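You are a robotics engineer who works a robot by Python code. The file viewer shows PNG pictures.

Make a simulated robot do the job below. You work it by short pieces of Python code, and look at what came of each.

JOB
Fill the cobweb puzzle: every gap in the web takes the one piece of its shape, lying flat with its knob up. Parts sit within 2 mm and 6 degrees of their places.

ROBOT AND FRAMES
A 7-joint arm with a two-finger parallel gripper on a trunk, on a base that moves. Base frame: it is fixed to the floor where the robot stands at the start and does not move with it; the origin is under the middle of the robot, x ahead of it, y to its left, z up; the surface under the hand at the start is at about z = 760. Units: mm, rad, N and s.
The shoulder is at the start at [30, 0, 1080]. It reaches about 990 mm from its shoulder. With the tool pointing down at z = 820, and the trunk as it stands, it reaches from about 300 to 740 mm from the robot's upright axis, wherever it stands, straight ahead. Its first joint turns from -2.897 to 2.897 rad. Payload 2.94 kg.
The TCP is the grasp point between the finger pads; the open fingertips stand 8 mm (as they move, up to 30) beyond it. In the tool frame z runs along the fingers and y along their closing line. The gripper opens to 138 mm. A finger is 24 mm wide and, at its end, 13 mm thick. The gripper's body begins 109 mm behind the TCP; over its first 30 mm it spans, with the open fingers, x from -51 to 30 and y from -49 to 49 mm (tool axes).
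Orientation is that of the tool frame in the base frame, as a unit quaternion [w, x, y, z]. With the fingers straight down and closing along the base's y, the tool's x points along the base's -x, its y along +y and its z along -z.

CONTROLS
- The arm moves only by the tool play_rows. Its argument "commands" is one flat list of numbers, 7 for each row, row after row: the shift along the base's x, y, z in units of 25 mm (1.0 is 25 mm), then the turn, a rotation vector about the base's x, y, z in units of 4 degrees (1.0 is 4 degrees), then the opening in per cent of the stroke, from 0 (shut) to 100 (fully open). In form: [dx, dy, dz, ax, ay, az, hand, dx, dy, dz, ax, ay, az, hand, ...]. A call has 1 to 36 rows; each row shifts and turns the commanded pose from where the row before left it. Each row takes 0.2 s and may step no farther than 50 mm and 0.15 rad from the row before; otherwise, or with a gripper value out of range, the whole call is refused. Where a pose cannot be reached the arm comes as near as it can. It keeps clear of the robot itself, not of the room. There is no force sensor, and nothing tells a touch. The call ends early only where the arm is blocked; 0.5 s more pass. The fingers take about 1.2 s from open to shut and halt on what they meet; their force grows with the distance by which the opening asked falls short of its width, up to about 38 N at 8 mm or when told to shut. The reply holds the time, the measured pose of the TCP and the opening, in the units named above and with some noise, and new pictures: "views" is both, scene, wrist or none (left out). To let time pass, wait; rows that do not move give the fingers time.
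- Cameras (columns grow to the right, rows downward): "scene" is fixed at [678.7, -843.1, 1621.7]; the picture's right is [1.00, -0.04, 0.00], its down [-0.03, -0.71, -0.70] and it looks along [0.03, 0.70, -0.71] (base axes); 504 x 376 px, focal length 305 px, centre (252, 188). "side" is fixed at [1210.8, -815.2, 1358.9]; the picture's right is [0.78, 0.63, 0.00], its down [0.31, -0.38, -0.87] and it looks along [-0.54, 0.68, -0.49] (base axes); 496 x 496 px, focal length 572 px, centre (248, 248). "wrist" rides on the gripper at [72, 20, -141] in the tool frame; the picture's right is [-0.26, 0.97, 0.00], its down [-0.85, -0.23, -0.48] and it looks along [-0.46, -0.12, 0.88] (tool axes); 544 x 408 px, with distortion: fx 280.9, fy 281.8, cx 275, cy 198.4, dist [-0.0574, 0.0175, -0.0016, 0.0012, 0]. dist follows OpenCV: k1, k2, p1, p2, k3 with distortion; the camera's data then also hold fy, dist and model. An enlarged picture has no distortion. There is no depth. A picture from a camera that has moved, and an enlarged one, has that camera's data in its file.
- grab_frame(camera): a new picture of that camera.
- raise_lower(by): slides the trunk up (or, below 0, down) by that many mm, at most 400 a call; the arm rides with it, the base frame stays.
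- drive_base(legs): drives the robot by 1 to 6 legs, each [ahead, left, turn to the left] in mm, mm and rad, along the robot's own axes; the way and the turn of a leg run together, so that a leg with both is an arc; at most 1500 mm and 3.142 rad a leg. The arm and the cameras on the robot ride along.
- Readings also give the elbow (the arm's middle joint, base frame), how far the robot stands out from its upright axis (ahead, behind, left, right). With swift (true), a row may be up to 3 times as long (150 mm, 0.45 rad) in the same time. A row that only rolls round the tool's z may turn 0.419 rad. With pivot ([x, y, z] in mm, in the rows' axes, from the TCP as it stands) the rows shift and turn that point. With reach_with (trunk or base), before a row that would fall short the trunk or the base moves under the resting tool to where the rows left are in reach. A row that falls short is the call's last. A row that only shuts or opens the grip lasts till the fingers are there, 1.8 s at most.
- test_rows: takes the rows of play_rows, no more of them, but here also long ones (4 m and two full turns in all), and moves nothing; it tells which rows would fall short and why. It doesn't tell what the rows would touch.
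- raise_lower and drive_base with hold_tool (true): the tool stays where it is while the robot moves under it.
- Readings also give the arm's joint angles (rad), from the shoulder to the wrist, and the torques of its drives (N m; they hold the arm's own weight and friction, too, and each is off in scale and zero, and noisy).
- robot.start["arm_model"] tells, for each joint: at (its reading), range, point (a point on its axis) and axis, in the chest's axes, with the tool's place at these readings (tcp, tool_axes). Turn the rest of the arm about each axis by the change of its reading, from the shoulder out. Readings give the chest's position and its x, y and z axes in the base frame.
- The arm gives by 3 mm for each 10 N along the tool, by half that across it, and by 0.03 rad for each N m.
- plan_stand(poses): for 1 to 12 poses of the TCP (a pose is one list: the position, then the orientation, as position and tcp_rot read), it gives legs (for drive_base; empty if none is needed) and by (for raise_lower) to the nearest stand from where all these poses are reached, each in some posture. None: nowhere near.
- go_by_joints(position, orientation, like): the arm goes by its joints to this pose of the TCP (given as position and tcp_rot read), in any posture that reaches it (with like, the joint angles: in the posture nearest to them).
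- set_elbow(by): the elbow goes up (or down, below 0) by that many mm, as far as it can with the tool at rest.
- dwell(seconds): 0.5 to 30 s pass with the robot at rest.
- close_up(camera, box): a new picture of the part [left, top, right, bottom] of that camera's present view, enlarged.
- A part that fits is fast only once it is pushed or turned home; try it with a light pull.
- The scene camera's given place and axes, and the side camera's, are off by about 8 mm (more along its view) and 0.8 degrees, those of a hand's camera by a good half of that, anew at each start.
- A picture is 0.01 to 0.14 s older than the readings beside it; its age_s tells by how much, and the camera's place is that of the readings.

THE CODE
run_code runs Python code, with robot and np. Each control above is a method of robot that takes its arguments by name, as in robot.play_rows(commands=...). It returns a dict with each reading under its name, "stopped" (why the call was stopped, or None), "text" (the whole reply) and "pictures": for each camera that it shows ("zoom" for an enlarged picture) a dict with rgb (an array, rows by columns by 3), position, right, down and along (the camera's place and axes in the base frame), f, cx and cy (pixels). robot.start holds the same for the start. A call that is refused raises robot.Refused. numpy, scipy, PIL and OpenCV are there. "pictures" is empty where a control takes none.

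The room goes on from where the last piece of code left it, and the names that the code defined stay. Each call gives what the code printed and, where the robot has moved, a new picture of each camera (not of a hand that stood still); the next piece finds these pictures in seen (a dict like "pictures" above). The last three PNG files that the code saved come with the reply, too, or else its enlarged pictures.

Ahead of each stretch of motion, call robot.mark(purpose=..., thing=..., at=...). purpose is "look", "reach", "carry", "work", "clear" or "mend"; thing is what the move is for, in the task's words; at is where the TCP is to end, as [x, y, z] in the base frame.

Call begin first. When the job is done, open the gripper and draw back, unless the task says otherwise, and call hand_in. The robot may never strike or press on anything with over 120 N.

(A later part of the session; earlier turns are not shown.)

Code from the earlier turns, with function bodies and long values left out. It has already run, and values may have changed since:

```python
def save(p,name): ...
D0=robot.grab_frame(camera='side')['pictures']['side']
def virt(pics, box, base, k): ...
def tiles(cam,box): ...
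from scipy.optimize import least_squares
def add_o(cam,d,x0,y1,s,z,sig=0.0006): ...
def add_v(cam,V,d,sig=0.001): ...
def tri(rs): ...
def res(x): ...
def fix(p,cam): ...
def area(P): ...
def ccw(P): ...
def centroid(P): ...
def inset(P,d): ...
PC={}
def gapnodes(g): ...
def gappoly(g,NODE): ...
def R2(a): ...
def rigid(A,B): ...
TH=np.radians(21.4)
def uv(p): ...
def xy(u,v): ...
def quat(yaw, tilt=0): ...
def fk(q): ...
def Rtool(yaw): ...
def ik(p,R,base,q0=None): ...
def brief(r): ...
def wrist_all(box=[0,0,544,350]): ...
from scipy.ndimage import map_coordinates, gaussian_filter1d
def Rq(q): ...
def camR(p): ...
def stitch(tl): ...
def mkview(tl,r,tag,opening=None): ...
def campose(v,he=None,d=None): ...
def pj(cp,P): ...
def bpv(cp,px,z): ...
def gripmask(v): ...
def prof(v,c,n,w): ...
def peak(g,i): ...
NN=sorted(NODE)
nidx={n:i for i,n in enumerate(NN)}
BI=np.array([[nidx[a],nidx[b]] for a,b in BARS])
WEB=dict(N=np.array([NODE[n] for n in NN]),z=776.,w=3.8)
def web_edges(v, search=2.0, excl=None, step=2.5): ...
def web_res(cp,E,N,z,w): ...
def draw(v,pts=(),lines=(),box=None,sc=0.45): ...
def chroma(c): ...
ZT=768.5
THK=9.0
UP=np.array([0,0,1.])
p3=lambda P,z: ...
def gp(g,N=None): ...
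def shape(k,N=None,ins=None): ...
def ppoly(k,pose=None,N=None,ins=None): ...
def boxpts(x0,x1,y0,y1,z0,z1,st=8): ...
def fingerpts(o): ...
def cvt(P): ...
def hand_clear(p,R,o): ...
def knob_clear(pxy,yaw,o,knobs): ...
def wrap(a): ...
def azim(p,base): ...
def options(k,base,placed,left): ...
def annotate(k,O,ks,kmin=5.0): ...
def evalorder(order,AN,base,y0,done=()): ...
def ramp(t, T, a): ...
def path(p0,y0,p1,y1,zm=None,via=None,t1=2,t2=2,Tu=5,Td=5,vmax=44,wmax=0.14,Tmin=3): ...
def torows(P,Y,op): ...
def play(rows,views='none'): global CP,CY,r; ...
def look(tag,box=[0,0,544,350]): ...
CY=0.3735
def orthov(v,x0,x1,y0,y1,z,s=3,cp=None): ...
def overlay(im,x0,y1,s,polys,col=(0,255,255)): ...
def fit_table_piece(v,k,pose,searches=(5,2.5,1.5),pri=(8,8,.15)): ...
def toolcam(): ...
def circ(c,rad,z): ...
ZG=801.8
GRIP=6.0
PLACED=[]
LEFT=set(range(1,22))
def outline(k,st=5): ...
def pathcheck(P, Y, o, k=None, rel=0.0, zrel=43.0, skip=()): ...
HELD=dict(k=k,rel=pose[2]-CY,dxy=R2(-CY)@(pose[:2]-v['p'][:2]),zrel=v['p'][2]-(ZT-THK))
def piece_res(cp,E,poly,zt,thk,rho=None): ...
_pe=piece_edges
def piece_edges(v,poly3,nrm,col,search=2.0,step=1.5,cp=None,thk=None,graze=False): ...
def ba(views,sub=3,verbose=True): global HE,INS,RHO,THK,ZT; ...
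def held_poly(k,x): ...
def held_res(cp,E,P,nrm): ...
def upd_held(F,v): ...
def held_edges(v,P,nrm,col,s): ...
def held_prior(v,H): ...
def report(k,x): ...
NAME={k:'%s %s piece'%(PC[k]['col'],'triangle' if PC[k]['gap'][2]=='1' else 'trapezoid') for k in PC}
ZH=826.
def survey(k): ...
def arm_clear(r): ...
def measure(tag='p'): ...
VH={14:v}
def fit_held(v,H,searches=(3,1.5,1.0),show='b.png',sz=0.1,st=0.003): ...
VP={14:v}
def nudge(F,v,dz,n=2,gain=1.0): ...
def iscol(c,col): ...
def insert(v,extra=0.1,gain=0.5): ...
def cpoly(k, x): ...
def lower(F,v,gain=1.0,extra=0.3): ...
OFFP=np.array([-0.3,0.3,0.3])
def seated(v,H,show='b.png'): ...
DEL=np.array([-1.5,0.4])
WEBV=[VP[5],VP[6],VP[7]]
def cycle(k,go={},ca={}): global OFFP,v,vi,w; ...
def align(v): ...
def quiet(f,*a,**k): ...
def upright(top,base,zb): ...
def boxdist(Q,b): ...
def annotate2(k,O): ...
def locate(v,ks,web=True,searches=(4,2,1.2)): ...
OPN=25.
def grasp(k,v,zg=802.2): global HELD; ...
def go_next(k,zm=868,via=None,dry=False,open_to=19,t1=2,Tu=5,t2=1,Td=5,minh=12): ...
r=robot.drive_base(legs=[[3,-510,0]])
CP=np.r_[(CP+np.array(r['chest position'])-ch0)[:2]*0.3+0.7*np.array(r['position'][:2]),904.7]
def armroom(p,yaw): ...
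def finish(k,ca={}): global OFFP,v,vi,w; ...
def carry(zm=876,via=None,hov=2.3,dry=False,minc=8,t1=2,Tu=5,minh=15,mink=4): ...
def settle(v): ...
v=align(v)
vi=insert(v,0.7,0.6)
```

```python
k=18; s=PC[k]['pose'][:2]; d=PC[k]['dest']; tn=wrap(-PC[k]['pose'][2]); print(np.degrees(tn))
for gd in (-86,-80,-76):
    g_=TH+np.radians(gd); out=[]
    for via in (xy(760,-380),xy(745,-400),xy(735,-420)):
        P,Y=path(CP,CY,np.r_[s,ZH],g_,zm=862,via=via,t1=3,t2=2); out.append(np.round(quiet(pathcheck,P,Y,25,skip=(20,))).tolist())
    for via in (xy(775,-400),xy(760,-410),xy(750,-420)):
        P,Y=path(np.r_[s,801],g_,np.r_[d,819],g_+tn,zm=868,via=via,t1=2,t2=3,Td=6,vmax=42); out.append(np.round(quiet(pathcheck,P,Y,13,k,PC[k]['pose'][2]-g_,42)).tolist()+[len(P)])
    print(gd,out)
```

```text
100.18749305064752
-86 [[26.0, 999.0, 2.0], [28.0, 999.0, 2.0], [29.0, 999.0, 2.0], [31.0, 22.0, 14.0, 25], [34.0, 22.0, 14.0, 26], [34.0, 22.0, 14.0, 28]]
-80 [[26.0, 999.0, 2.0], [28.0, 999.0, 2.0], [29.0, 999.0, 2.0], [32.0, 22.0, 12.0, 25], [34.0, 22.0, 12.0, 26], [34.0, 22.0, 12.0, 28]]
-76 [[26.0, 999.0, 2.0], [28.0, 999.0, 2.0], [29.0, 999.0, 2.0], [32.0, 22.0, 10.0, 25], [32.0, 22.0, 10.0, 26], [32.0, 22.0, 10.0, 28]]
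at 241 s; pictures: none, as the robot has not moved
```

```python
def go_next(k,zm=868,via=None,dry=False,open_to=18,t1=3,Tu=5,t2=1,Td=5,minh=12):
    kp=HELD['k']; tgt=np.r_[PC[k]['pose'][:2],ZH-1]
    if kp not in PLACED: PLACED.append(kp)
    P,Y=path(CP,CY,tgt,PC[k]['g'],zm=zm,via=via,t1=t1,t2=t2,Tu=Tu,Td=Td); c=pathcheck(P[3:],Y[3:],OPN,skip=(kp,))
    kc=knob_clear(PC[kp]['dest'],CY,open_to,[PC[j]['dest'] for j in PLACED if j!=kp]); print('room to open',round(kc,1))
    assert not(dry or c[0]<minh or kc<3),'NOT RUN'
    op=np.full(len(P)-1,OPN); op[:4]=open_to
    robot.mark(purpose="clear",thing=NAME[kp],at=[float(x) for x in CP]); play([[0,0,0,0,0,0,open_to/1.38]])
    robot.mark(purpose="reach",thing=NAME[k],at=[float(x) for x in np.r_[tgt[:2],ZG]]); play(torows(P,Y,op))
    return survey(k)
PC[18]['g']=TH+np.radians(-78); PC[18]['tn']=tn
cycle(18,go=dict(zm=862,via=xy(755,-390),t2=2),ca=dict(zm=868,via=xy(772,-400)))
```

```text
rows 20 clear hand (28.00548285961144, 'skull', 7.3) piece (999,) knobs (11.85326959112968, 20.0)
room to open 4.4
t 242.1 stop None cmd [703.4 158.8 811.3] meas-cmd [-0.6  0.8  1.5] [ 2. -1.  6.] open 17.3 q [-0.689, 0.768, -0.255, 1.646, 0.26, 0.757, 1.531] chest z 1079.7
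t 247.1 stop None cmd [ 993.7 -200.7  825. ] meas-cmd [-1.5  0.5  2.6] [ 7.  1. -4.] open 24.8 q [0.126, 0.993, -0.316, 1.157, 0.314, 1.037, 0.899] chest z 1079.7
located h18 tool-cmd [-0.66  2.2   2.78] [ 8.1 -0.8 -3.1] d [ 0. -0.  0.] web n 0 0.000 {}
piece 18 None sides [] res 9.00
Traceback (most recent call last):
  File "code80", line 13, in <module>
    cycle(18,go=dict(zm=862,via=xy(755,-390),t2=2),ca=dict(zm=868,via=xy(772,-400)))
    ~~~~~^^^^^^^^^^^^^^^^^^^^^^^^^^^^^^^^^^^^^^^^^^^^^^^^^^^^^^^^^^^^^^^^^^^^^^^^^^^
  File "code51", line 6, in cycle
    WEBV.append(vi); v=go_next(k,**go); VH[k]=v; finish(k,ca)
                                                 ~~~~~~^^^^^^
  File "code72", line 4, in finish
    w=grasp(k,v); S=WEBV[-3:]+[w]
  File "code65", line 31, in grasp
    pose,E,e=v['fit']; assert pose is not None and np.linalg.norm((pose-PC[k]['pose'])[:2])<4 and e<.3
                              ^^^^^^^^^^^^^^^^^^^^^^^^^^^^^^^^^^^^^^^^^^^^^^^^^^^^^^^^^^^^^^^^^^^^^^^^
AssertionError
at 247 s; pictures: scene, wrist, side, a.png
```

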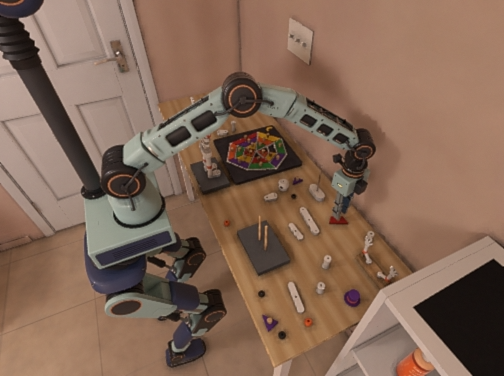

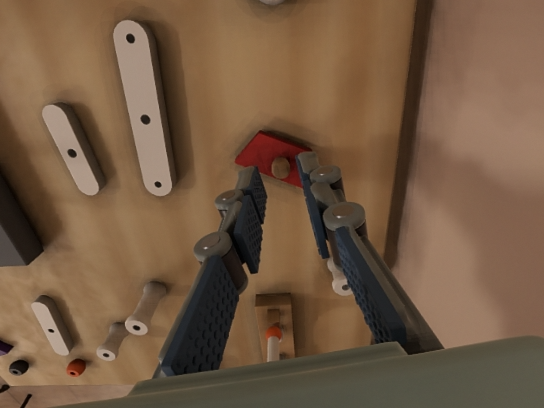

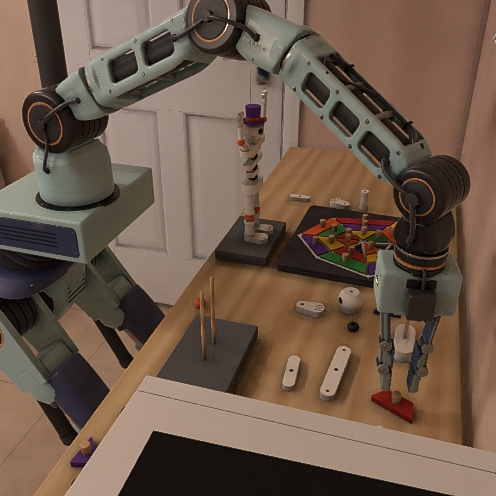

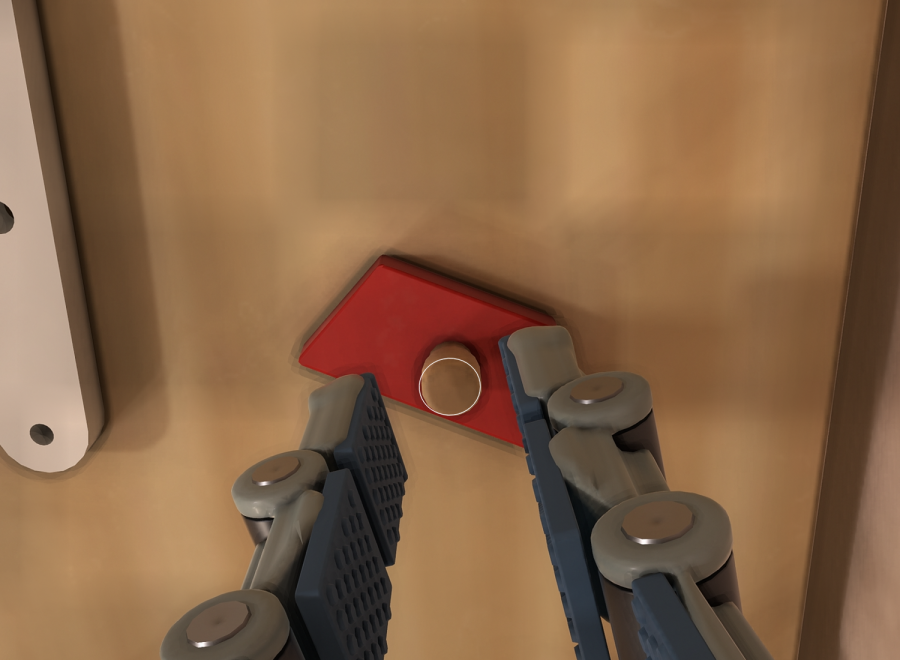

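```python
px=pj(campose(v),np.r_[PC[18]['pose'][:2]+R2(CY)@[0,-18],ZT]).astype(int); print(v['img'][px[1],px[0]],chroma(v['img'][px[1],px[0]]))
def _iscol(c,col):
    ch=chroma(c); a,b=ch[...,0],ch[...,1]
    if col=='red': return ((a>1.05)&(b>-0.5))|((a>0.75)&(b>-0.25)&(b<0.2))
    if col=='orange': return (a>0.72)&(b<-0.5)
    if col=='yellow': return (a<0.72)&(a>0.1)&(b<-1.0)
    if col=='green': return (a<-0.2)&(b<-0.3)
    if col=='purple': return (a>0.33)&(b>0.36)
v['fit']=fit_table_piece(v,18,PC[18]['pose']); pose,E,e=v['fit']; print(None if pose is None else pose-PC[18]['pose'],np.bincount(E[:,0].astype(int)),e)
finish(18,dict(zm=868,via=xy(772,-400)))
```

```text
[33 35 38] [-0.05264373  0.07410797]
None [] 9
Traceback (most recent call last):
  File "code81", line 11, in <module>
    finish(18,dict(zm=868,via=xy(772,-400)))
    ~~~~~~^^^^^^^^^^^^^^^^^^^^^^^^^^^^^^^^^^
  File "code72", line 4, in finish
    w=grasp(k,v); S=WEBV[-3:]+[w]
  File "code65", line 31, in grasp
    pose,E,e=v['fit']; assert pose is not None and np.linalg.norm((pose-PC[k]['pose'])[:2])<4 and e<.3
                              ^^^^^^^^^^^^^^^^^^^^^^^^^^^^^^^^^^^^^^^^^^^^^^^^^^^^^^^^^^^^^^^^^^^^^^^^
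AssertionError
at 247 s; pictures: none, as the robot has not moved
```

```python
cp=campose(v); P=p3(ppoly(18),ZT)
for i in range(4):
    a,b=P[i],P[(i+1)%4]; e=(b-a)/np.linalg.norm(b-a); n=np.cross(e,UP); t=((cp[0]-a)@n)/(cp[0][2]-ZT)
    px=pj(cp,a+(b-a)*.45+np.arange(-2,3,.5)[:,None]*n).astype(int); print(i,round(t,2),v['img'][px[:,1],px[:,0]].tolist())
E=_pe(v,P,UP,'red',3); print(np.bincount(E[:,0].astype(int)))
save(draw(v,[(E[:,2:4],(0,255,0))],lines=[(pj(cp,P),(0,255,255))],box=[1300,750,1950,1250],sc=1.5),'a.png')
```

```text
0 0.27 [[142, 37, 30], [143, 38, 32], [145, 39, 33], [124, 20, 15], [93, 19, 12], [89, 30, 21], [83, 28, 20], [74, 25, 17], [55, 26, 17], [36, 21, 10]]
1 0.13 [[154, 40, 34], [155, 41, 35], [154, 32, 27], [140, 50, 39], [122, 50, 40], [90, 48, 33], [109, 83, 61], [111, 84, 61], [130, 95, 69], [142, 105, 73]]
2 -0.41 [[124, 31, 28], [124, 32, 27], [126, 32, 28], [137, 33, 28], [148, 32, 24], [107, 81, 57], [102, 78, 53], [128, 96, 67], [130, 96, 65], [128, 96, 64]]
3 -0.11 [[103, 92, 78], [98, 87, 73], [97, 87, 72], [95, 84, 69], [94, 82, 67], [92, 81, 65], [89, 76, 62], [88, 76, 61], [87, 76, 61], [87, 76, 61]]
[26 17 35]
at 247 s; pictures: a.png
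```

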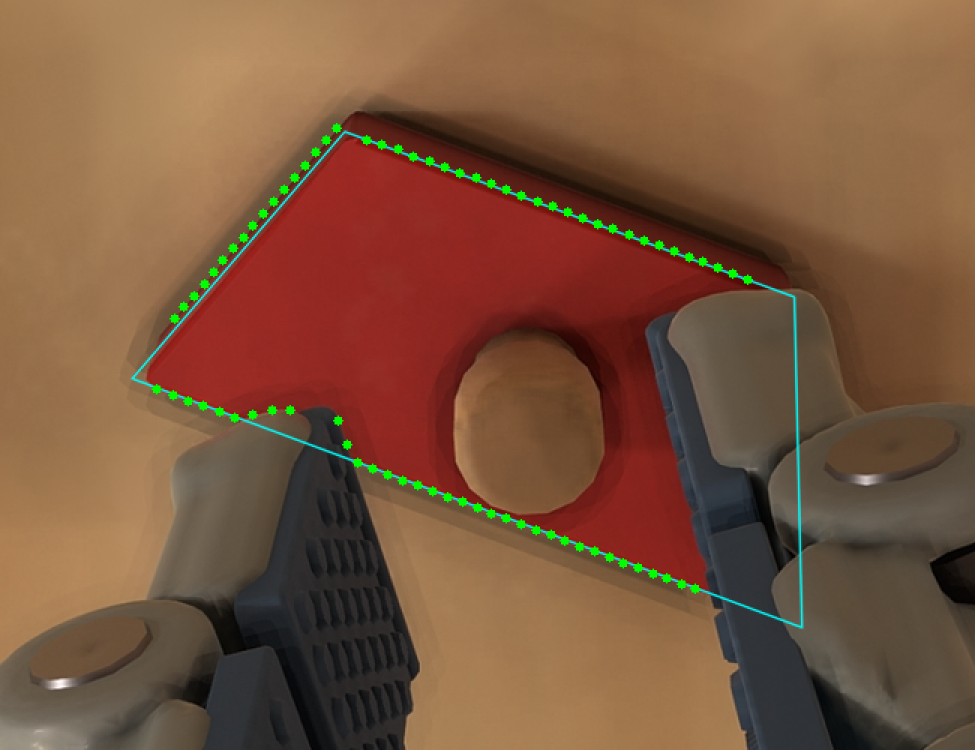

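```python
def _iscol(c,col):
    ch=chroma(c); a,b=ch[...,0],ch[...,1]
    if col=='red': return ((a>1.05)&(b>-0.5))|((a>0.8)&(b>-0.42)&(b<0.2))
    if col=='orange': return (a>0.72)&(b<-0.5)
    if col=='yellow': return (a<0.72)&(a>0.1)&(b<-1.0)
    if col=='green': return (a<-0.2)&(b<-0.3)
    if col=='purple': return (a>0.33)&(b>0.36)
v['fit']=fit_table_piece(v,18,PC[18]['pose'],(2,1.2),(1,1,.02)); pose,E,e=v['fit']; print(pose-PC[18]['pose'],np.bincount(E[:,0].astype(int)),e)
assert np.linalg.norm((pose-PC[18]['pose'])[:2])<1.5
finish(18,dict(zm=868,via=xy(772,-400)))
```

```text
[-0.35493133 -0.23192964 -0.0016702 ] [26  0 31] 0.0465376333022271
room (33.48329121526358, 'rod3')
t 248.9 stop None cmd [ 993.6 -201.9  799.2] meas-cmd [-1.5  0.5  0.1] [5. 2. 1.] open 13.0 q [0.133, 1.035, -0.305, 1.155, 0.321, 0.995, 0.888] chest z 1079.7
located c18 tool-cmd [-0.64  2.16  0.51] [7.9 0.3 0.7] d [ 0. -0. -0.] web n 0 0.000 {}
gripped: moved [-0.109 -0.344 -0.   ] dxy [ 1.48 -0.58] zrel 39.89 sides [31  0 17]
rows 24 clear hand (32.88601291643571, 'rod3', 0.0) piece (23.660789418527195, 'skull', 14.3) knobs (12.250374805996742, 22.7)
t 254.2 stop None cmd [798.4 195.3 817.6] meas-cmd [-2.1  0.4  0.5] [2. 5. 6.] open 13.0 q [-0.375, 0.967, 0.093, 1.194, -0.086, 0.988, 0.08] chest z 1079.7
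arm clear 88
located p18 tool-cmd [-0.89  0.83  1.41] [-0.3  7.2  4.4] d [0.4 0.3 0.3] web n 114 0.008 {}
held 18 err [-0.52  1.14] yaw 0.24 over web 3.15 tilt [ 1. -1.] vs prior [-0.07  0.22  0.01] [-0. -0. -0.] bias 0.10 play -0.79 sd [0.06 0.08] 0.17 sides [(18, 0.02), (18, -0.0), (18, 0.02)]
t 254.7 stop None cmd [798.8 194.4 815.9] meas-cmd [0.1 1.6 1.8] [-0.  6.  5.] open 13.0 q [-0.372, 0.969, 0.093, 1.194, -0.086, 0.986, 0.079] chest z 1079.7
located q18 tool-cmd [-0.37  0.55  1.98] [-0.7  7.3  5. ] d [-0.6  0.3 -0.5] web n 105 0.010 {}
held 18 err [ 0.4  -0.01] yaw 0.21 over web 1.97 tilt [ 1. -0.] vs prior [0.   0.01 0.01] [ 0. -0. -0.] bias 0.10 play -0.27 sd [0.06 0.08] 0.16 sides [(23, 0.01), (18, 0.0), (18, 0.02)]
t 255.9 stop None cmd [798.5 194.5 808.2] meas-cmd [-0.2  0.4  3.5] [-0.  6.  5.] open 13.0 q [-0.374, 0.981, 0.093, 1.194, -0.086, 0.974, 0.079] chest z 1079.7
located i18 tool-cmd [-0.45  0.73  2.8 ] [-0.3  7.7  5.6] d [-0.9  0.5 -1. ] web n 120 0.016 {}
seated? 18 err [0.06 0.19] yaw 0.24 over web -4.89 play 0.04 slip [(17, [0.06, 0.09])]
slip 0.07
at 256 s; pictures: scene, wrist, side, b.png
```

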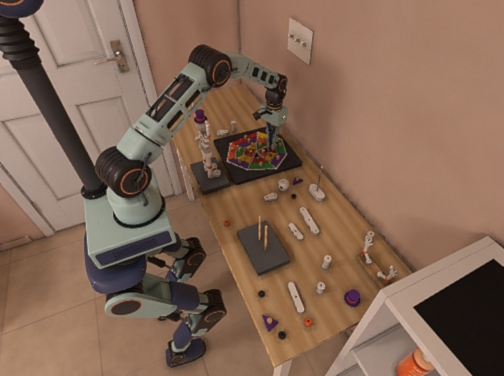

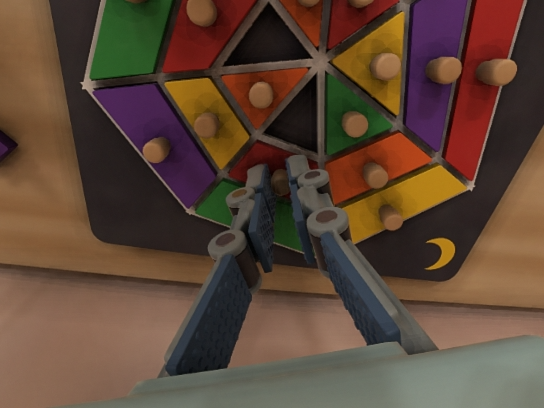

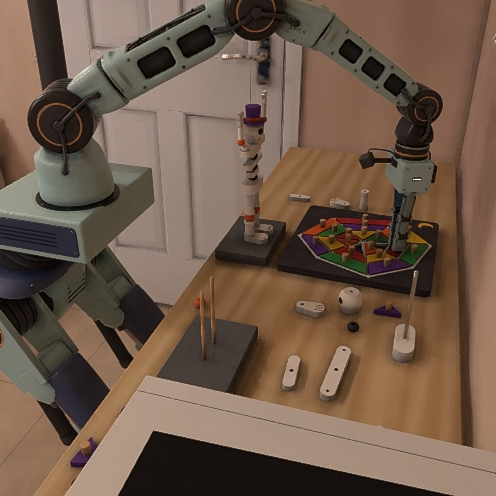

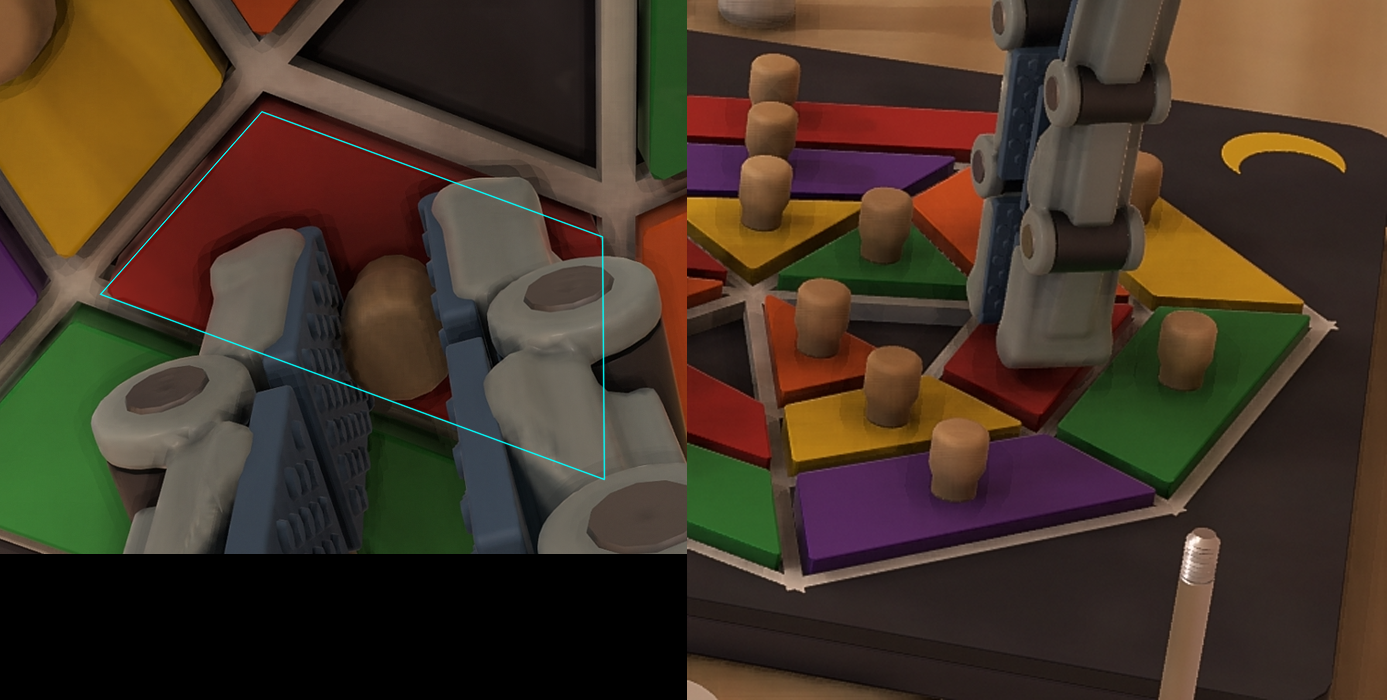

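```python
import inspect
def web_edges(v,search=2.0,excl=None,step=2.5):
    cp=campose(v); out=[]
    for bi,(ia,ib) in enumerate(BI):
        a,b=WEB['N'][ia],WEB['N'][ib]; L=np.linalg.norm(b-a); e=(b-a)/L
        for sg in (1,-1):
            n=sg*np.array([-e[1],e[0]]); s=np.arange(10 if NN[ia]=='O' else 6,L-6,step); P=a+s[:,None]*e+n*WEB['w']/2
            outer=NN[ia][-1]=='3' and NN[ib][-1]=='3' and n@(a-WEB['N'][nidx['O']])>0
            if (cp[0][:2]-a)@n>0 and not outer: continue
            P3=np.c_[P,np.full(len(P),WEB['z'])]
            if (((P3-cp[0])@cp[1])[:,2]<60).any(): continue
            c=pj(cp,P3); t=pj(cp,P3+np.r_[e,0])-c; t/=np.linalg.norm(t,axis=1)[:,None]; nn=np.stack([-t[:,1],t[:,0]],1)
            sc=((pj(cp,P3+np.r_[n,0])-c)*nn).sum(1); nn*=np.sign(sc)[:,None]; sc=abs(sc)
            if sc.mean()<1.2: continue
            ts,pr,ok=prof(v,c,nn,np.ceil(search*sc.mean())+5); lum=pr.mean(-1); g=-gaussian_filter1d(lum,1.5,axis=1,order=1)
            for j in np.where(ok)[0]:
                i=8+np.argmax(g[j,8:-8]); cin=pr[j,i-7]; co=pr[j,i+7]
                if cin.mean()<55 or co.mean()>(0.62 if cin.mean()>95 else 0.5)*cin.mean() or not(0.72<cin[1]/cin[0]<0.92 and 0.58<cin[2]/cin[0]<0.86) or co[2]>co[0]*1.08+2: continue
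                px=c[j]+nn[j]*(ts[i]+.5*peak(g[j],i)); out.append((bi,sg,px[0],px[1],sc[j]))
    return np.array(out).reshape(-1,5)
locate(vi,[]); WEBV.append(vi)
k=21; print(np.degrees(PC[k]['g']-TH),np.degrees(wrap(-PC[k]['pose'][2])))
v=go_next(21,zm=866,via=xy(705,-525),t1=2,t2=2); VH[21]=v
save(draw(v,[(v['fit'][1][:,2:4],(0,255,255))],sc=.42),'b.png')
```

```text
located i18 tool-cmd [-0.4   0.7   2.76] [-0.2  8.4  5.7] d [-0.8  0.5 -1.1] web n 303 0.017 {}
16.02726923842895 59.94781678530501
rows 26 clear hand (19.360812793822895, 'bead2', 26.0) piece (999,) knobs (11.853269591129672, 26.0)
room to open 11.1
t 256.5 stop None cmd [798.5 194.5 808.2] meas-cmd [0.4 1.8 2.3] [ 1.  7. -6.] open 17.5 q [-0.374, 0.981, 0.091, 1.196, -0.082, 0.97, 0.086] chest z 1079.6
t 262.6 stop None cmd [ 728.4 -539.4  825. ] meas-cmd [-1.2  1.4  0.7] [-1.  2.  0.] open 24.3 q [1.026, 0.59, -0.014, 1.916, 0.009, 0.635, -1.328] chest z 1079.7
located h21 tool-cmd [-0.93  1.    0.78] [-0.6  2.8  1.1] d [-0.  -0.   0.1] web n 0 0.000 {}
piece 21 [-1.005  3.235  0.004] sides [29 23 13] res 0.02
at 263 s; pictures: scene, wrist, side, a.png, b.png
```

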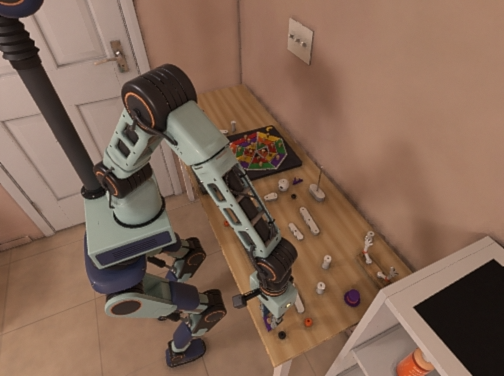

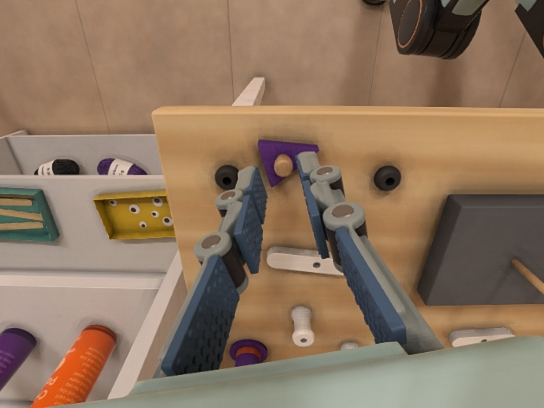

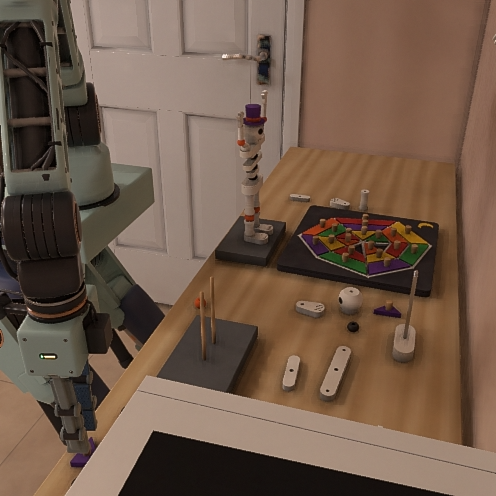

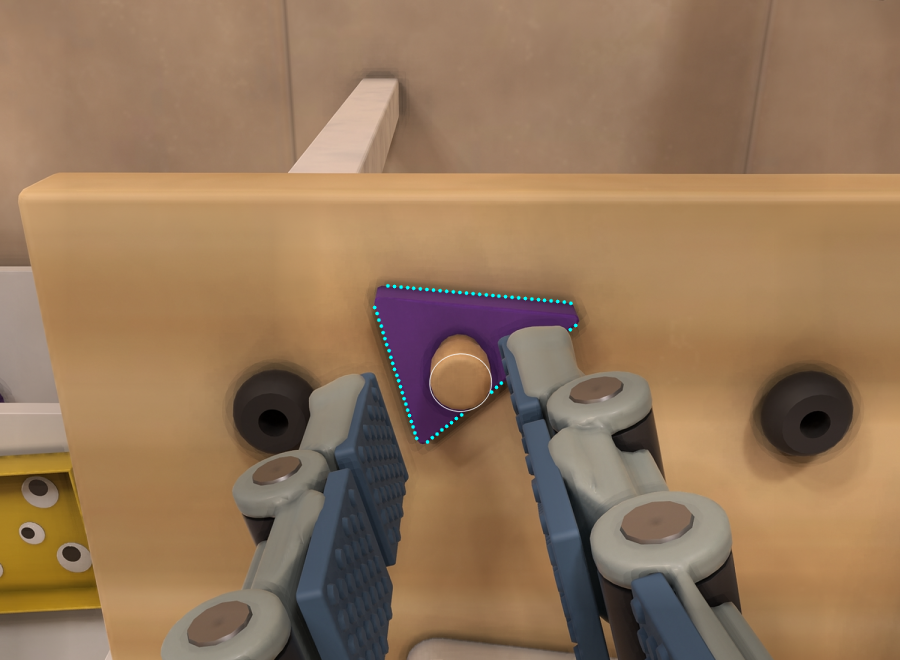

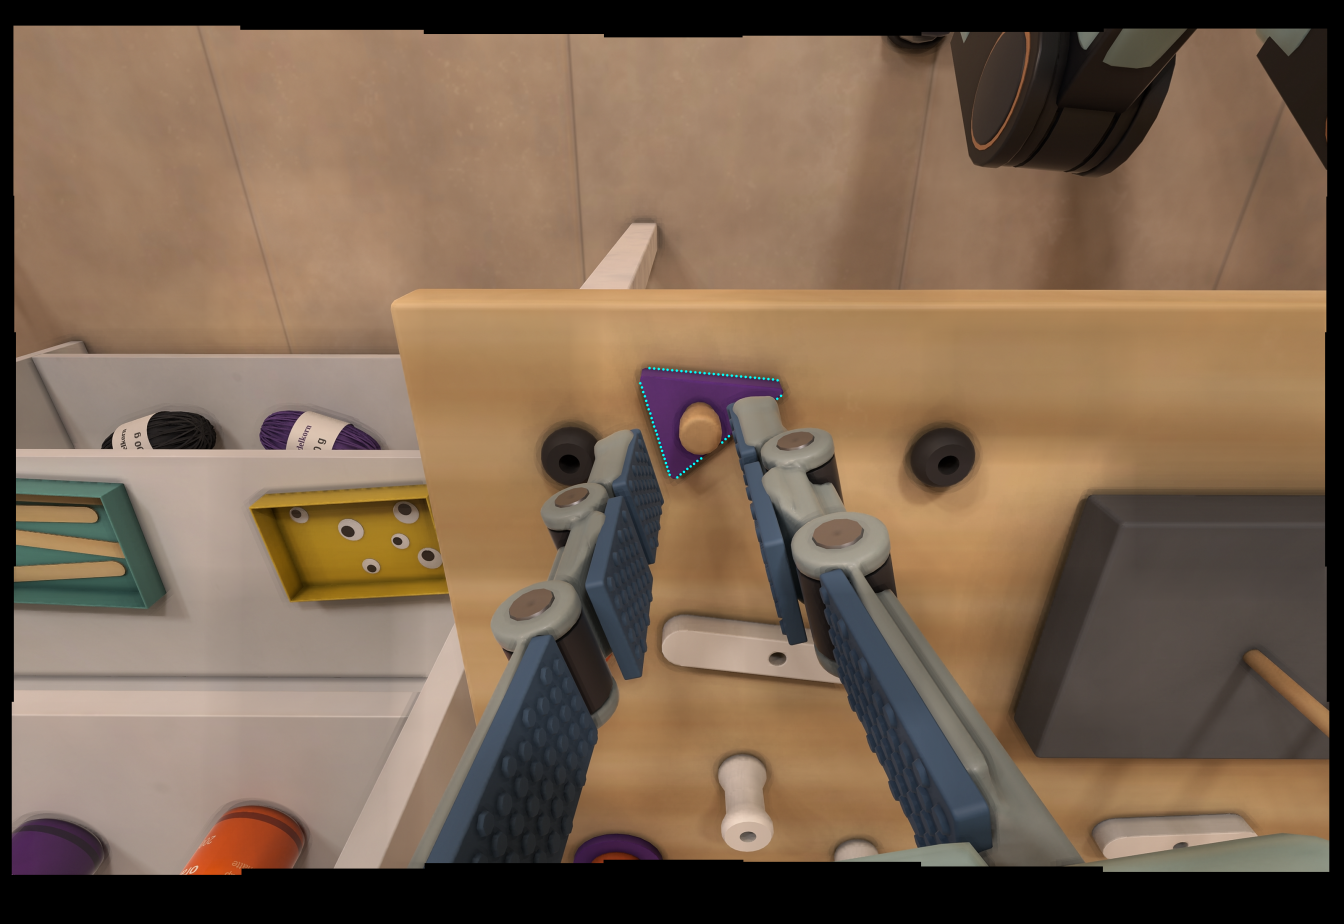

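```python
PC[21]['pose']=v['fit'][0].copy(); PC[21]['tn']=wrap(-PC[21]['pose'][2])
finish(21,dict(zm=876,via=xy(705,-520),minh=9))
```

```text
room (13.330710163580253, 'bead2')
t 264.7 stop None cmd [ 727.1 -537.7  801.2] meas-cmd [-0.2  1.  -0.1] [-1.  2.  0.] open 12.8 q [1.025, 0.639, -0.012, 1.923, 0.009, 0.581, -1.325] chest z 1079.7
located c21 tool-cmd [-0.13  0.19  0.37] [-0.4  4.3  2.7] d [ 0.   0.1 -0. ] web n 0 0.000 {}
gripped: moved [ 0.115 -1.403  0.006] dxy [ 0.4  -0.35] zrel 41.75 sides [ 0  6 11]
rows 31 clear hand (18.246604863244706, 'bead2', 0.0) piece (23.007947587832433, 'bead2', 0.0) knobs (8.12398801525197, 29.7)
t 271.2 stop None cmd [762.5 189.2 819.2] meas-cmd [-0.1  1.   1.7] [-1. -4. -6.] open 12.8 q [-0.281, 0.902, 0.297, 1.358, -0.295, 0.922, -0.667] chest z 1079.7
arm clear 106
located p21 tool-cmd [ 1.46 -0.87  1.51] [-1.8 -3.7 -2.7] d [ 0.2 -0.6 -0.7] web n 302 0.014 {}
held 21 err [ 0.69 -0.35] yaw -0.34 over web 2.90 tilt [ 2. -5.] vs prior [-0.11  0.03  0.  ] [-3. -0.  0.] bias 0.03 play 0.08 sd [0.09 0.06] 0.17 sides [(42, 0.01), (6, 0.02), (11, -0.01)]
t 272.4 stop None cmd [762.1 189.4 810.6] meas-cmd [0.4 0.6 2.5] [-0.  6.  2.] open 12.8 q [-0.278, 0.918, 0.3, 1.351, -0.295, 0.92, -0.677] chest z 1079.7
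located i21 tool-cmd [ 1.02 -0.96  2.93] [-2.   5.2  1.6] d [-0.1  0.1  0.4] web n 269 0.014 {}
seated? 21 err [-0.56 -0.24] yaw 0.14 over web -4.27 play -0.05 slip [(6, [0.07, 0.15]), (9, [-0.17, -0.14])]
slip 0.15
at 272 s; pictures: scene, wrist, side, b.png
```

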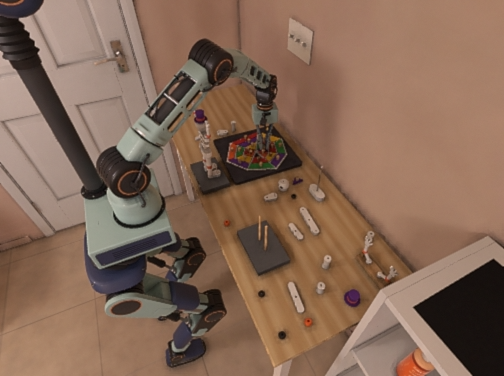

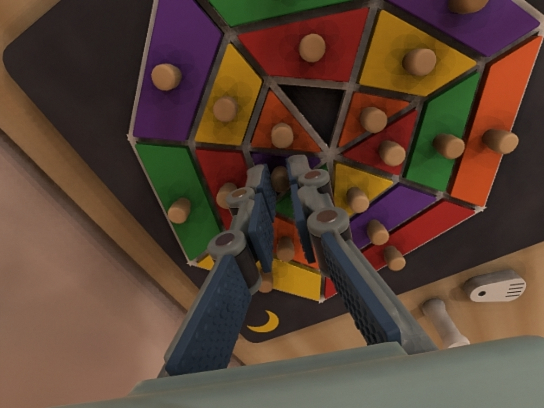

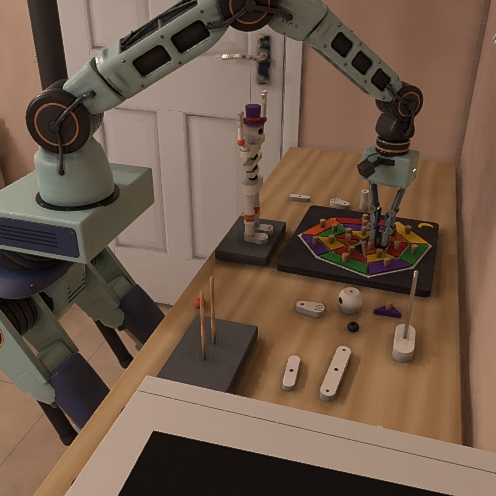

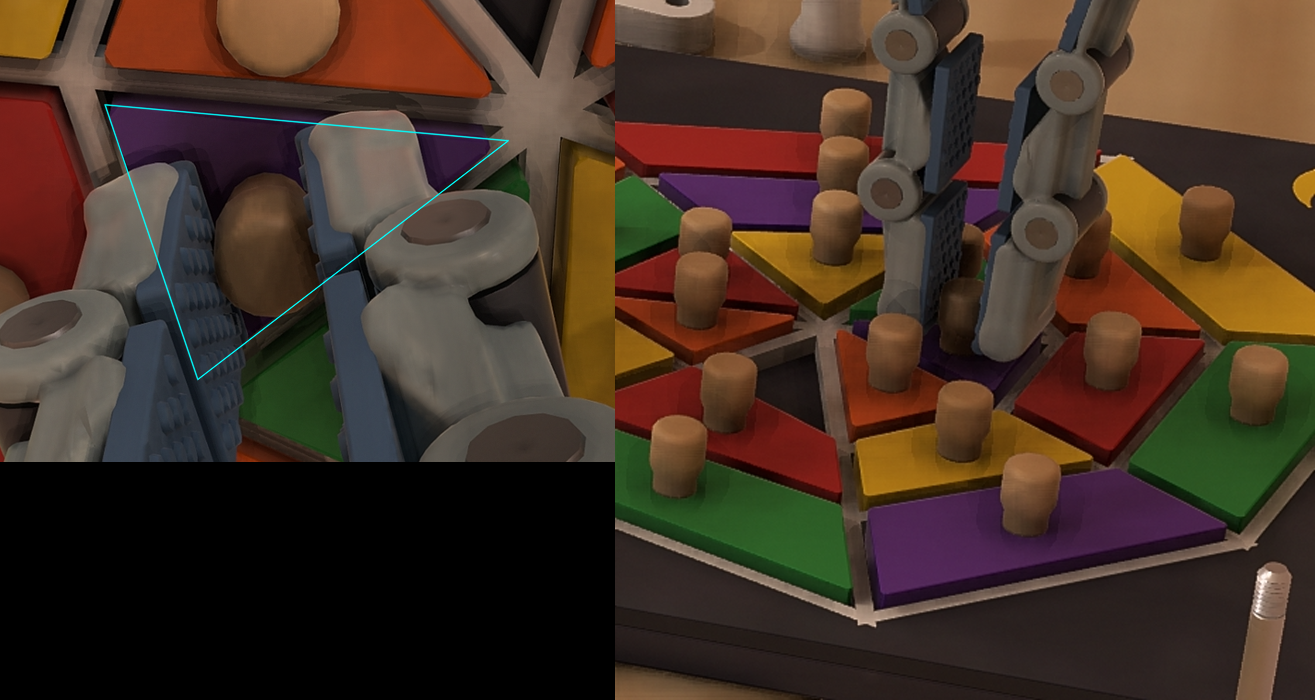

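```python
k=17; tn=wrap(-PC[k]['pose'][2]); PC[k]['tn']=tn
for gd in (55,58,61,64): print(gd,hand_clear(np.r_[PC[k]['pose'][:2],801],Rtool(TH+np.radians(gd)),25),sorted((round(knob_clear(PC[k]['dest'],TH+np.radians(gd)+tn,18,[PC[j]['dest']]),1),j) for j in range(1,22) if j!=k)[:3])
PC[k]['g']=TH+np.radians(61); WEBV.append(vi)
v=go_next(17,zm=860,t1=3,t2=2); VH[17]=v
w=grasp(k,v); S=WEBV[-3:]+[w]
OFFP=np.r_[np.mean([(x['p']-x['CP'])[:2]-R2(x['CY'])@DEL for x in S],0)+R2(PC[k]['g']+PC[k]['tn'])@DEL,1.3]; HELD['sxy']=0.5
v=carry(zm=866,hov=7.5,minh=12,mink=3); VP[k]=v
```

```text
55 (15.17171609106743, 'pelvis') [(3.6, 3), (5.0, 5), (11.9, 20)]
58 (16.1865404421062, 'pelvis') [(4.2, 3), (5.1, 5), (11.6, 20)]
61 (15.303715966178196, 'skull') [(4.7, 3), (5.2, 5), (11.1, 20)]
64 (14.11764047349876, 'skull') [(5.1, 3), (5.1, 5), (10.6, 20)]
rows 11 clear hand (21.28105251944659, 'skull', 11.0) piece (999,) knobs (11.853269591129699, 11.0)
room to open 7.3
t 273.0 stop None cmd [762.1 189.4 810.6] meas-cmd [-0.5 -0.   0.9] [-0.  6.  2.] open 18.1 q [-0.279, 0.92, 0.298, 1.351, -0.297, 0.918, -0.675] chest z 1079.6
t 276.3 stop None cmd [880.9   1.9 825. ] meas-cmd [-0.1  0.3  1.6] [0. 3. 3.] open 24.9 q [0.072, 0.843, 0.237, 1.44, -0.227, 0.888, -0.833] chest z 1079.7
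located h17 tool-cmd [ 1.3  -0.77  1.83] [-2.1  4.1  2.4] d [0.3 0.3 0.3] web n 187 0.020 {}
piece 17 [0.24  0.173 0.008] sides [15 21 30] res 0.08
room (16.158204029843688, 'skull')
t 278.1 stop None cmd [879.3   1.6 800.2] meas-cmd [1.2 1.1 1.9] [2. 1. 3.] open 13.0 q [0.065, 0.88, 0.229, 1.45, -0.236, 0.841, -0.824] chest z 1079.7
located c17 tool-cmd [0.89 0.   2.42] [-0.3  3.1  1.8] d [ 0.  -0.1 -0.2] web n 152 0.022 {}
gripped: moved [-0.474  0.245 -0.008] dxy [ 0.77 -0.31] zrel 42.74 sides [ 3 10]
rows 20 clear hand (16.53921450236635, 'skull', 0.0) piece (17.427317366887046, 'skull', 2.0) knobs (6.780562554702728, 19.7)
t 282.4 stop None cmd [733.  150.9 825. ] meas-cmd [0.7 2.4 1.1] [-2. -6. -2.] open 13.0 q [-0.042, 0.855, 0.611, 1.585, -0.595, 0.89, -1.93] chest z 1079.7
arm clear 115
located p17 tool-cmd [2.9  1.11 0.92] [ 0.2 -7.  -0.3] d [-0.7 -0.2 -0.7] web n 306 0.023 {}
held 17 err [0.42 0.61] yaw -0.03 over web 7.12 tilt [ 3. -6.] vs prior [0.1  0.05 0.  ] [-0.  0. -0.] bias 0.06 play -0.59 sd [0.1  0.11] 0.31 sides [(4, 0.01), (10, 0.0), (28, 0.01)]
at 282 s; pictures: scene, wrist, side, a.png, b.png
```

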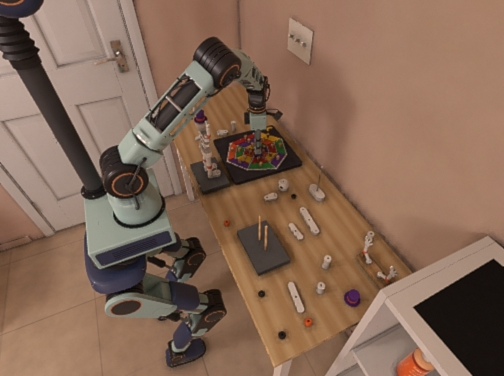

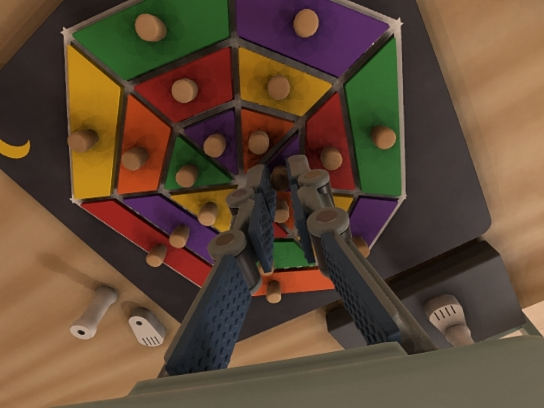

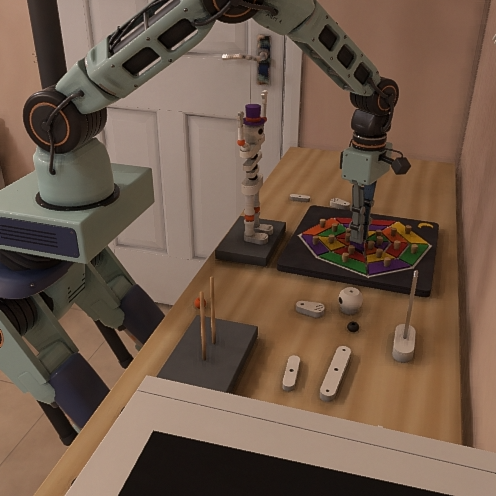

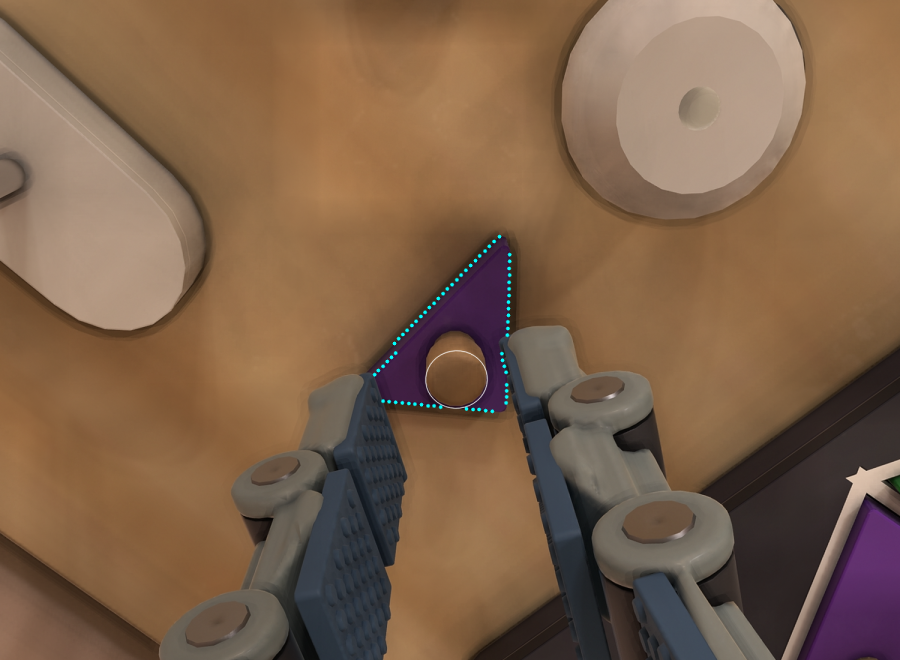

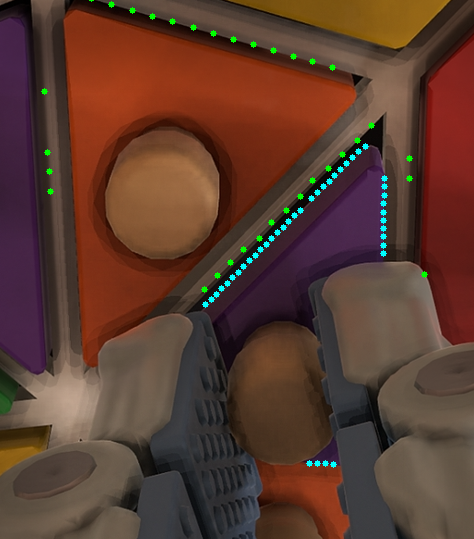

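```python
v=settle(v); v=align(v); vi=insert(v,0.7,0.6)
```

```text
t 283.4 stop None cmd [732.6 150.4 819. ] meas-cmd [-0.8  0.8  0.3] [ 0. -6. -2.] open 13.0 q [-0.044, 0.86, 0.606, 1.592, -0.6, 0.878, -1.927] chest z 1079.7
located q17 tool-cmd [2.71 0.63 1.52] [ 0.8 -7.2 -1.3] d [ 0.4 -0.4  0.6] web n 269 0.020 {}
held 17 err [-0.15 -0.4 ] yaw -0.03 over web 1.80 tilt [ 4. -6.] vs prior [-0.01 -0.01  0.  ] [1. 0. 0.] bias 0.05 play 0.22 sd [0.1  0.11] 0.32 sides [(4, 0.01), (10, 0.0), (27, 0.01)]
t 284.7 stop None cmd [732.7 150.6 811.5] meas-cmd [0.1 0.3 2. ] [ 0. -6. -2.] open 13.0 q [-0.049, 0.873, 0.599, 1.592, -0.607, 0.866, -1.922] chest z 1079.7
located i17 tool-cmd [2.5  0.27 2.07] [ 2.  -7.1 -1.2] d [-0.4  0.2 -0.1] web n 258 0.016 {}
seated? 17 err [-0.27 -0.48] yaw -0.05 over web -5.15 play 0.10 slip [(4, [0.12, 0.14]), (10, [0.01, 0.05])]
slip 0.02
at 285 s; pictures: scene, wrist, side, b.png
```

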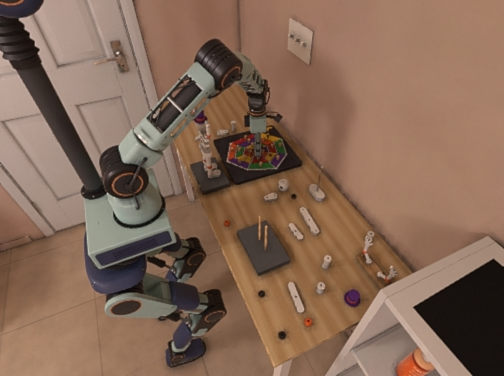

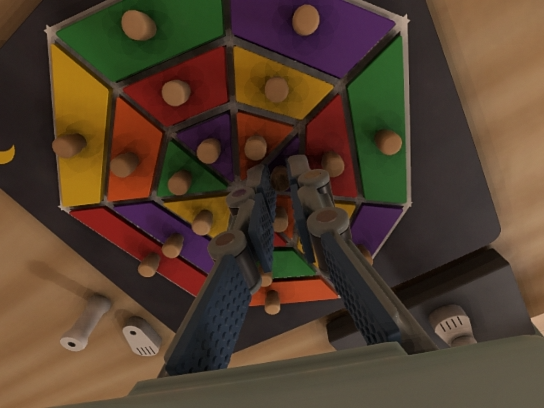

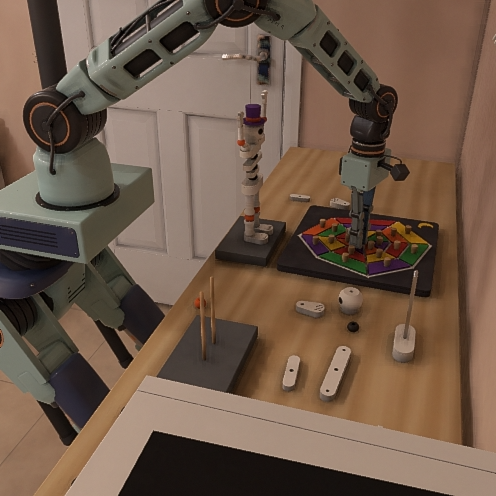

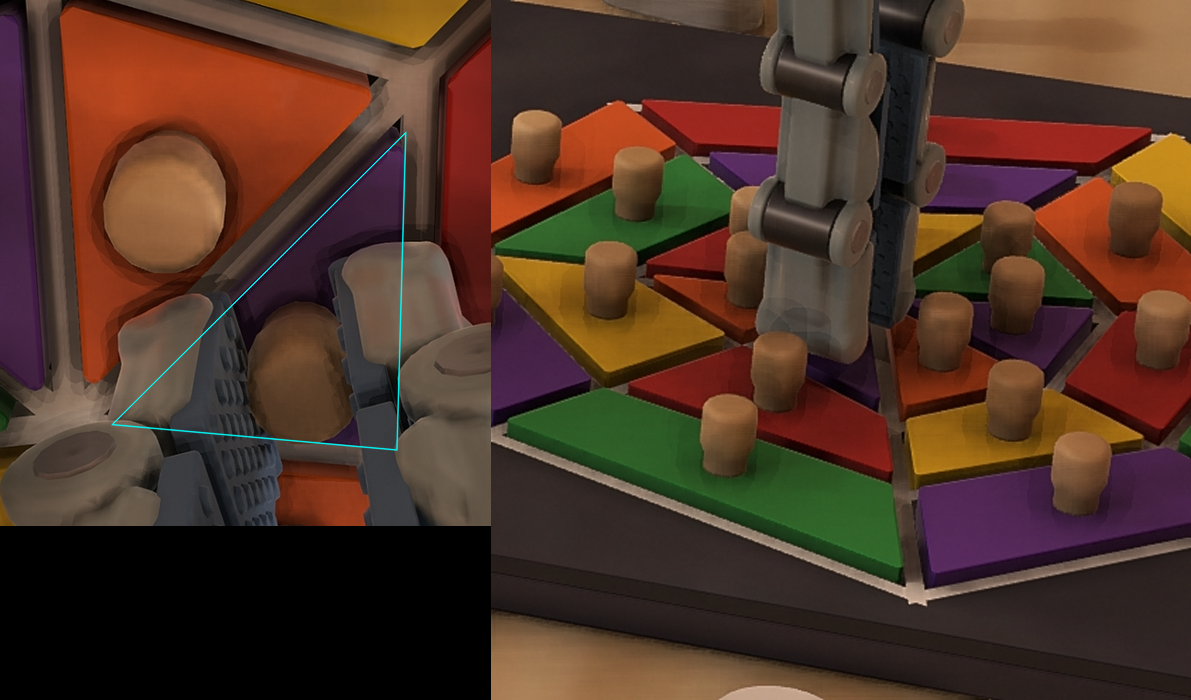

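```python
PLACED.append(17); tgt=CP+[0,0,165]
t=np.arange(10.); P=np.c_[np.tile(CP[:2],(10,1)),CP[2]+165*ramp(t,9,3.5)]; Y=np.full(10,CY); print(P[:,2].round(),hand_clear(P[5],Rtool(CY),138),hand_clear(tgt,Rtool(CY),138))
op=np.array([18,18,18,18,18,60,100,138,138.])
robot.mark(purpose="clear",thing=NAME[17],at=[float(x) for x in tgt])
play(np.vstack([[[0,0,0,0,0,0,18/1.38]],torows(P,Y,op),[[0,0,0,0,0,0,100]]]))
vf=look('final'); locate(vf,[]); cp=campose(vf); ZP=WEB['z']-5+THK
o=orthov(vf,580,880,40,340,ZP,3.6); save(overlay(o,580,340,3.6,[shape(k)+PC[k]['dest'] for k in PC]),'a.png')
bx=[275,195,445,300]; VF=virt(tiles('side',bx),bx,D0,6); save(VF,'b.png')
for k in PC:
    pose0=np.r_[PC[k]['dest'],0]; x=pose0.copy()
    for s in (2,1.2):
        E=piece_edges(vf,p3(ppoly(k,x),ZP),UP,PC[k]['col'],s,step=1.0); E=E[E[:,1]==0]
        if len(E)>8: x=least_squares(lambda x:np.r_[piece_res(cp,E,ppoly(k,x),ZP,THK)/.25,(x-pose0)/[1.5,1.5,.05]],x,loss='soft_l1').x
    print(k,PC[k]['gap'],len(E),(x-pose0)[:2].round(2),round(np.degrees(x[2]),2))
```

```text
[812. 813. 825. 849. 879. 909. 939. 963. 975. 977.] (114.81090276474742, 'back wall') (114.81090276474742, 'back wall')
t 287.3 stop None cmd [732.7 150.6 976.5] meas-cmd [-2.6  1.5  1.9] [-2. -8. -2.] open 137.8 q [0.019, 0.646, 0.726, 1.473, -0.452, 1.192, -2.03] chest z 1079.7
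located final tool-cmd [1.25 0.86 3.  ] [-3.2 -8.4 -0.3] d [ 0.5 -0.5  0.8] web n 424 0.024 {}
1 AB1 89 [-0.2   0.58] -0.07
2 FG1 79 [-0.63 -0.03] -0.01
3 CD1 90 [0.18 0.  ] 0.28
4 GA1 48 [-0.1   0.14] 0.13
5 DE2 101 [0.25 0.02] 0.03
6 EF3 113 [0.25 0.59] -0.03
7 FG2 93 [-0.15  0.33] -0.06
8 AB2 101 [ 0.08 -0.35] -0.16
9 FG3 117 [-0.11  0.92] 0.02
10 CD3 154 [0.61 0.4 ] -0.05
11 GA2 83 [ 0.18 -0.28] 0.12
12 CD2 85 [0.21 0.15] -0.05
13 GA3 121 [ 0.2  -0.33] 0.24
14 AB3 133 [-0.24  0.07] -0.11
15 DE3 130 [-0.66  0.24] 0.02
16 BC3 129 [0.2  0.12] -0.03
17 DE1 67 [-0.42 -0.64] 0.3
18 BC2 130 [0.14 0.1 ] -0.02
19 EF2 89 [-0.15  0.38] 0.11
20 EF1 69 [ 0.54 -0.6 ] 0.0
21 BC1 45 [-0.16  0.25] 0.05
at 287 s; pictures: scene, wrist, side, a.png, b.png
```

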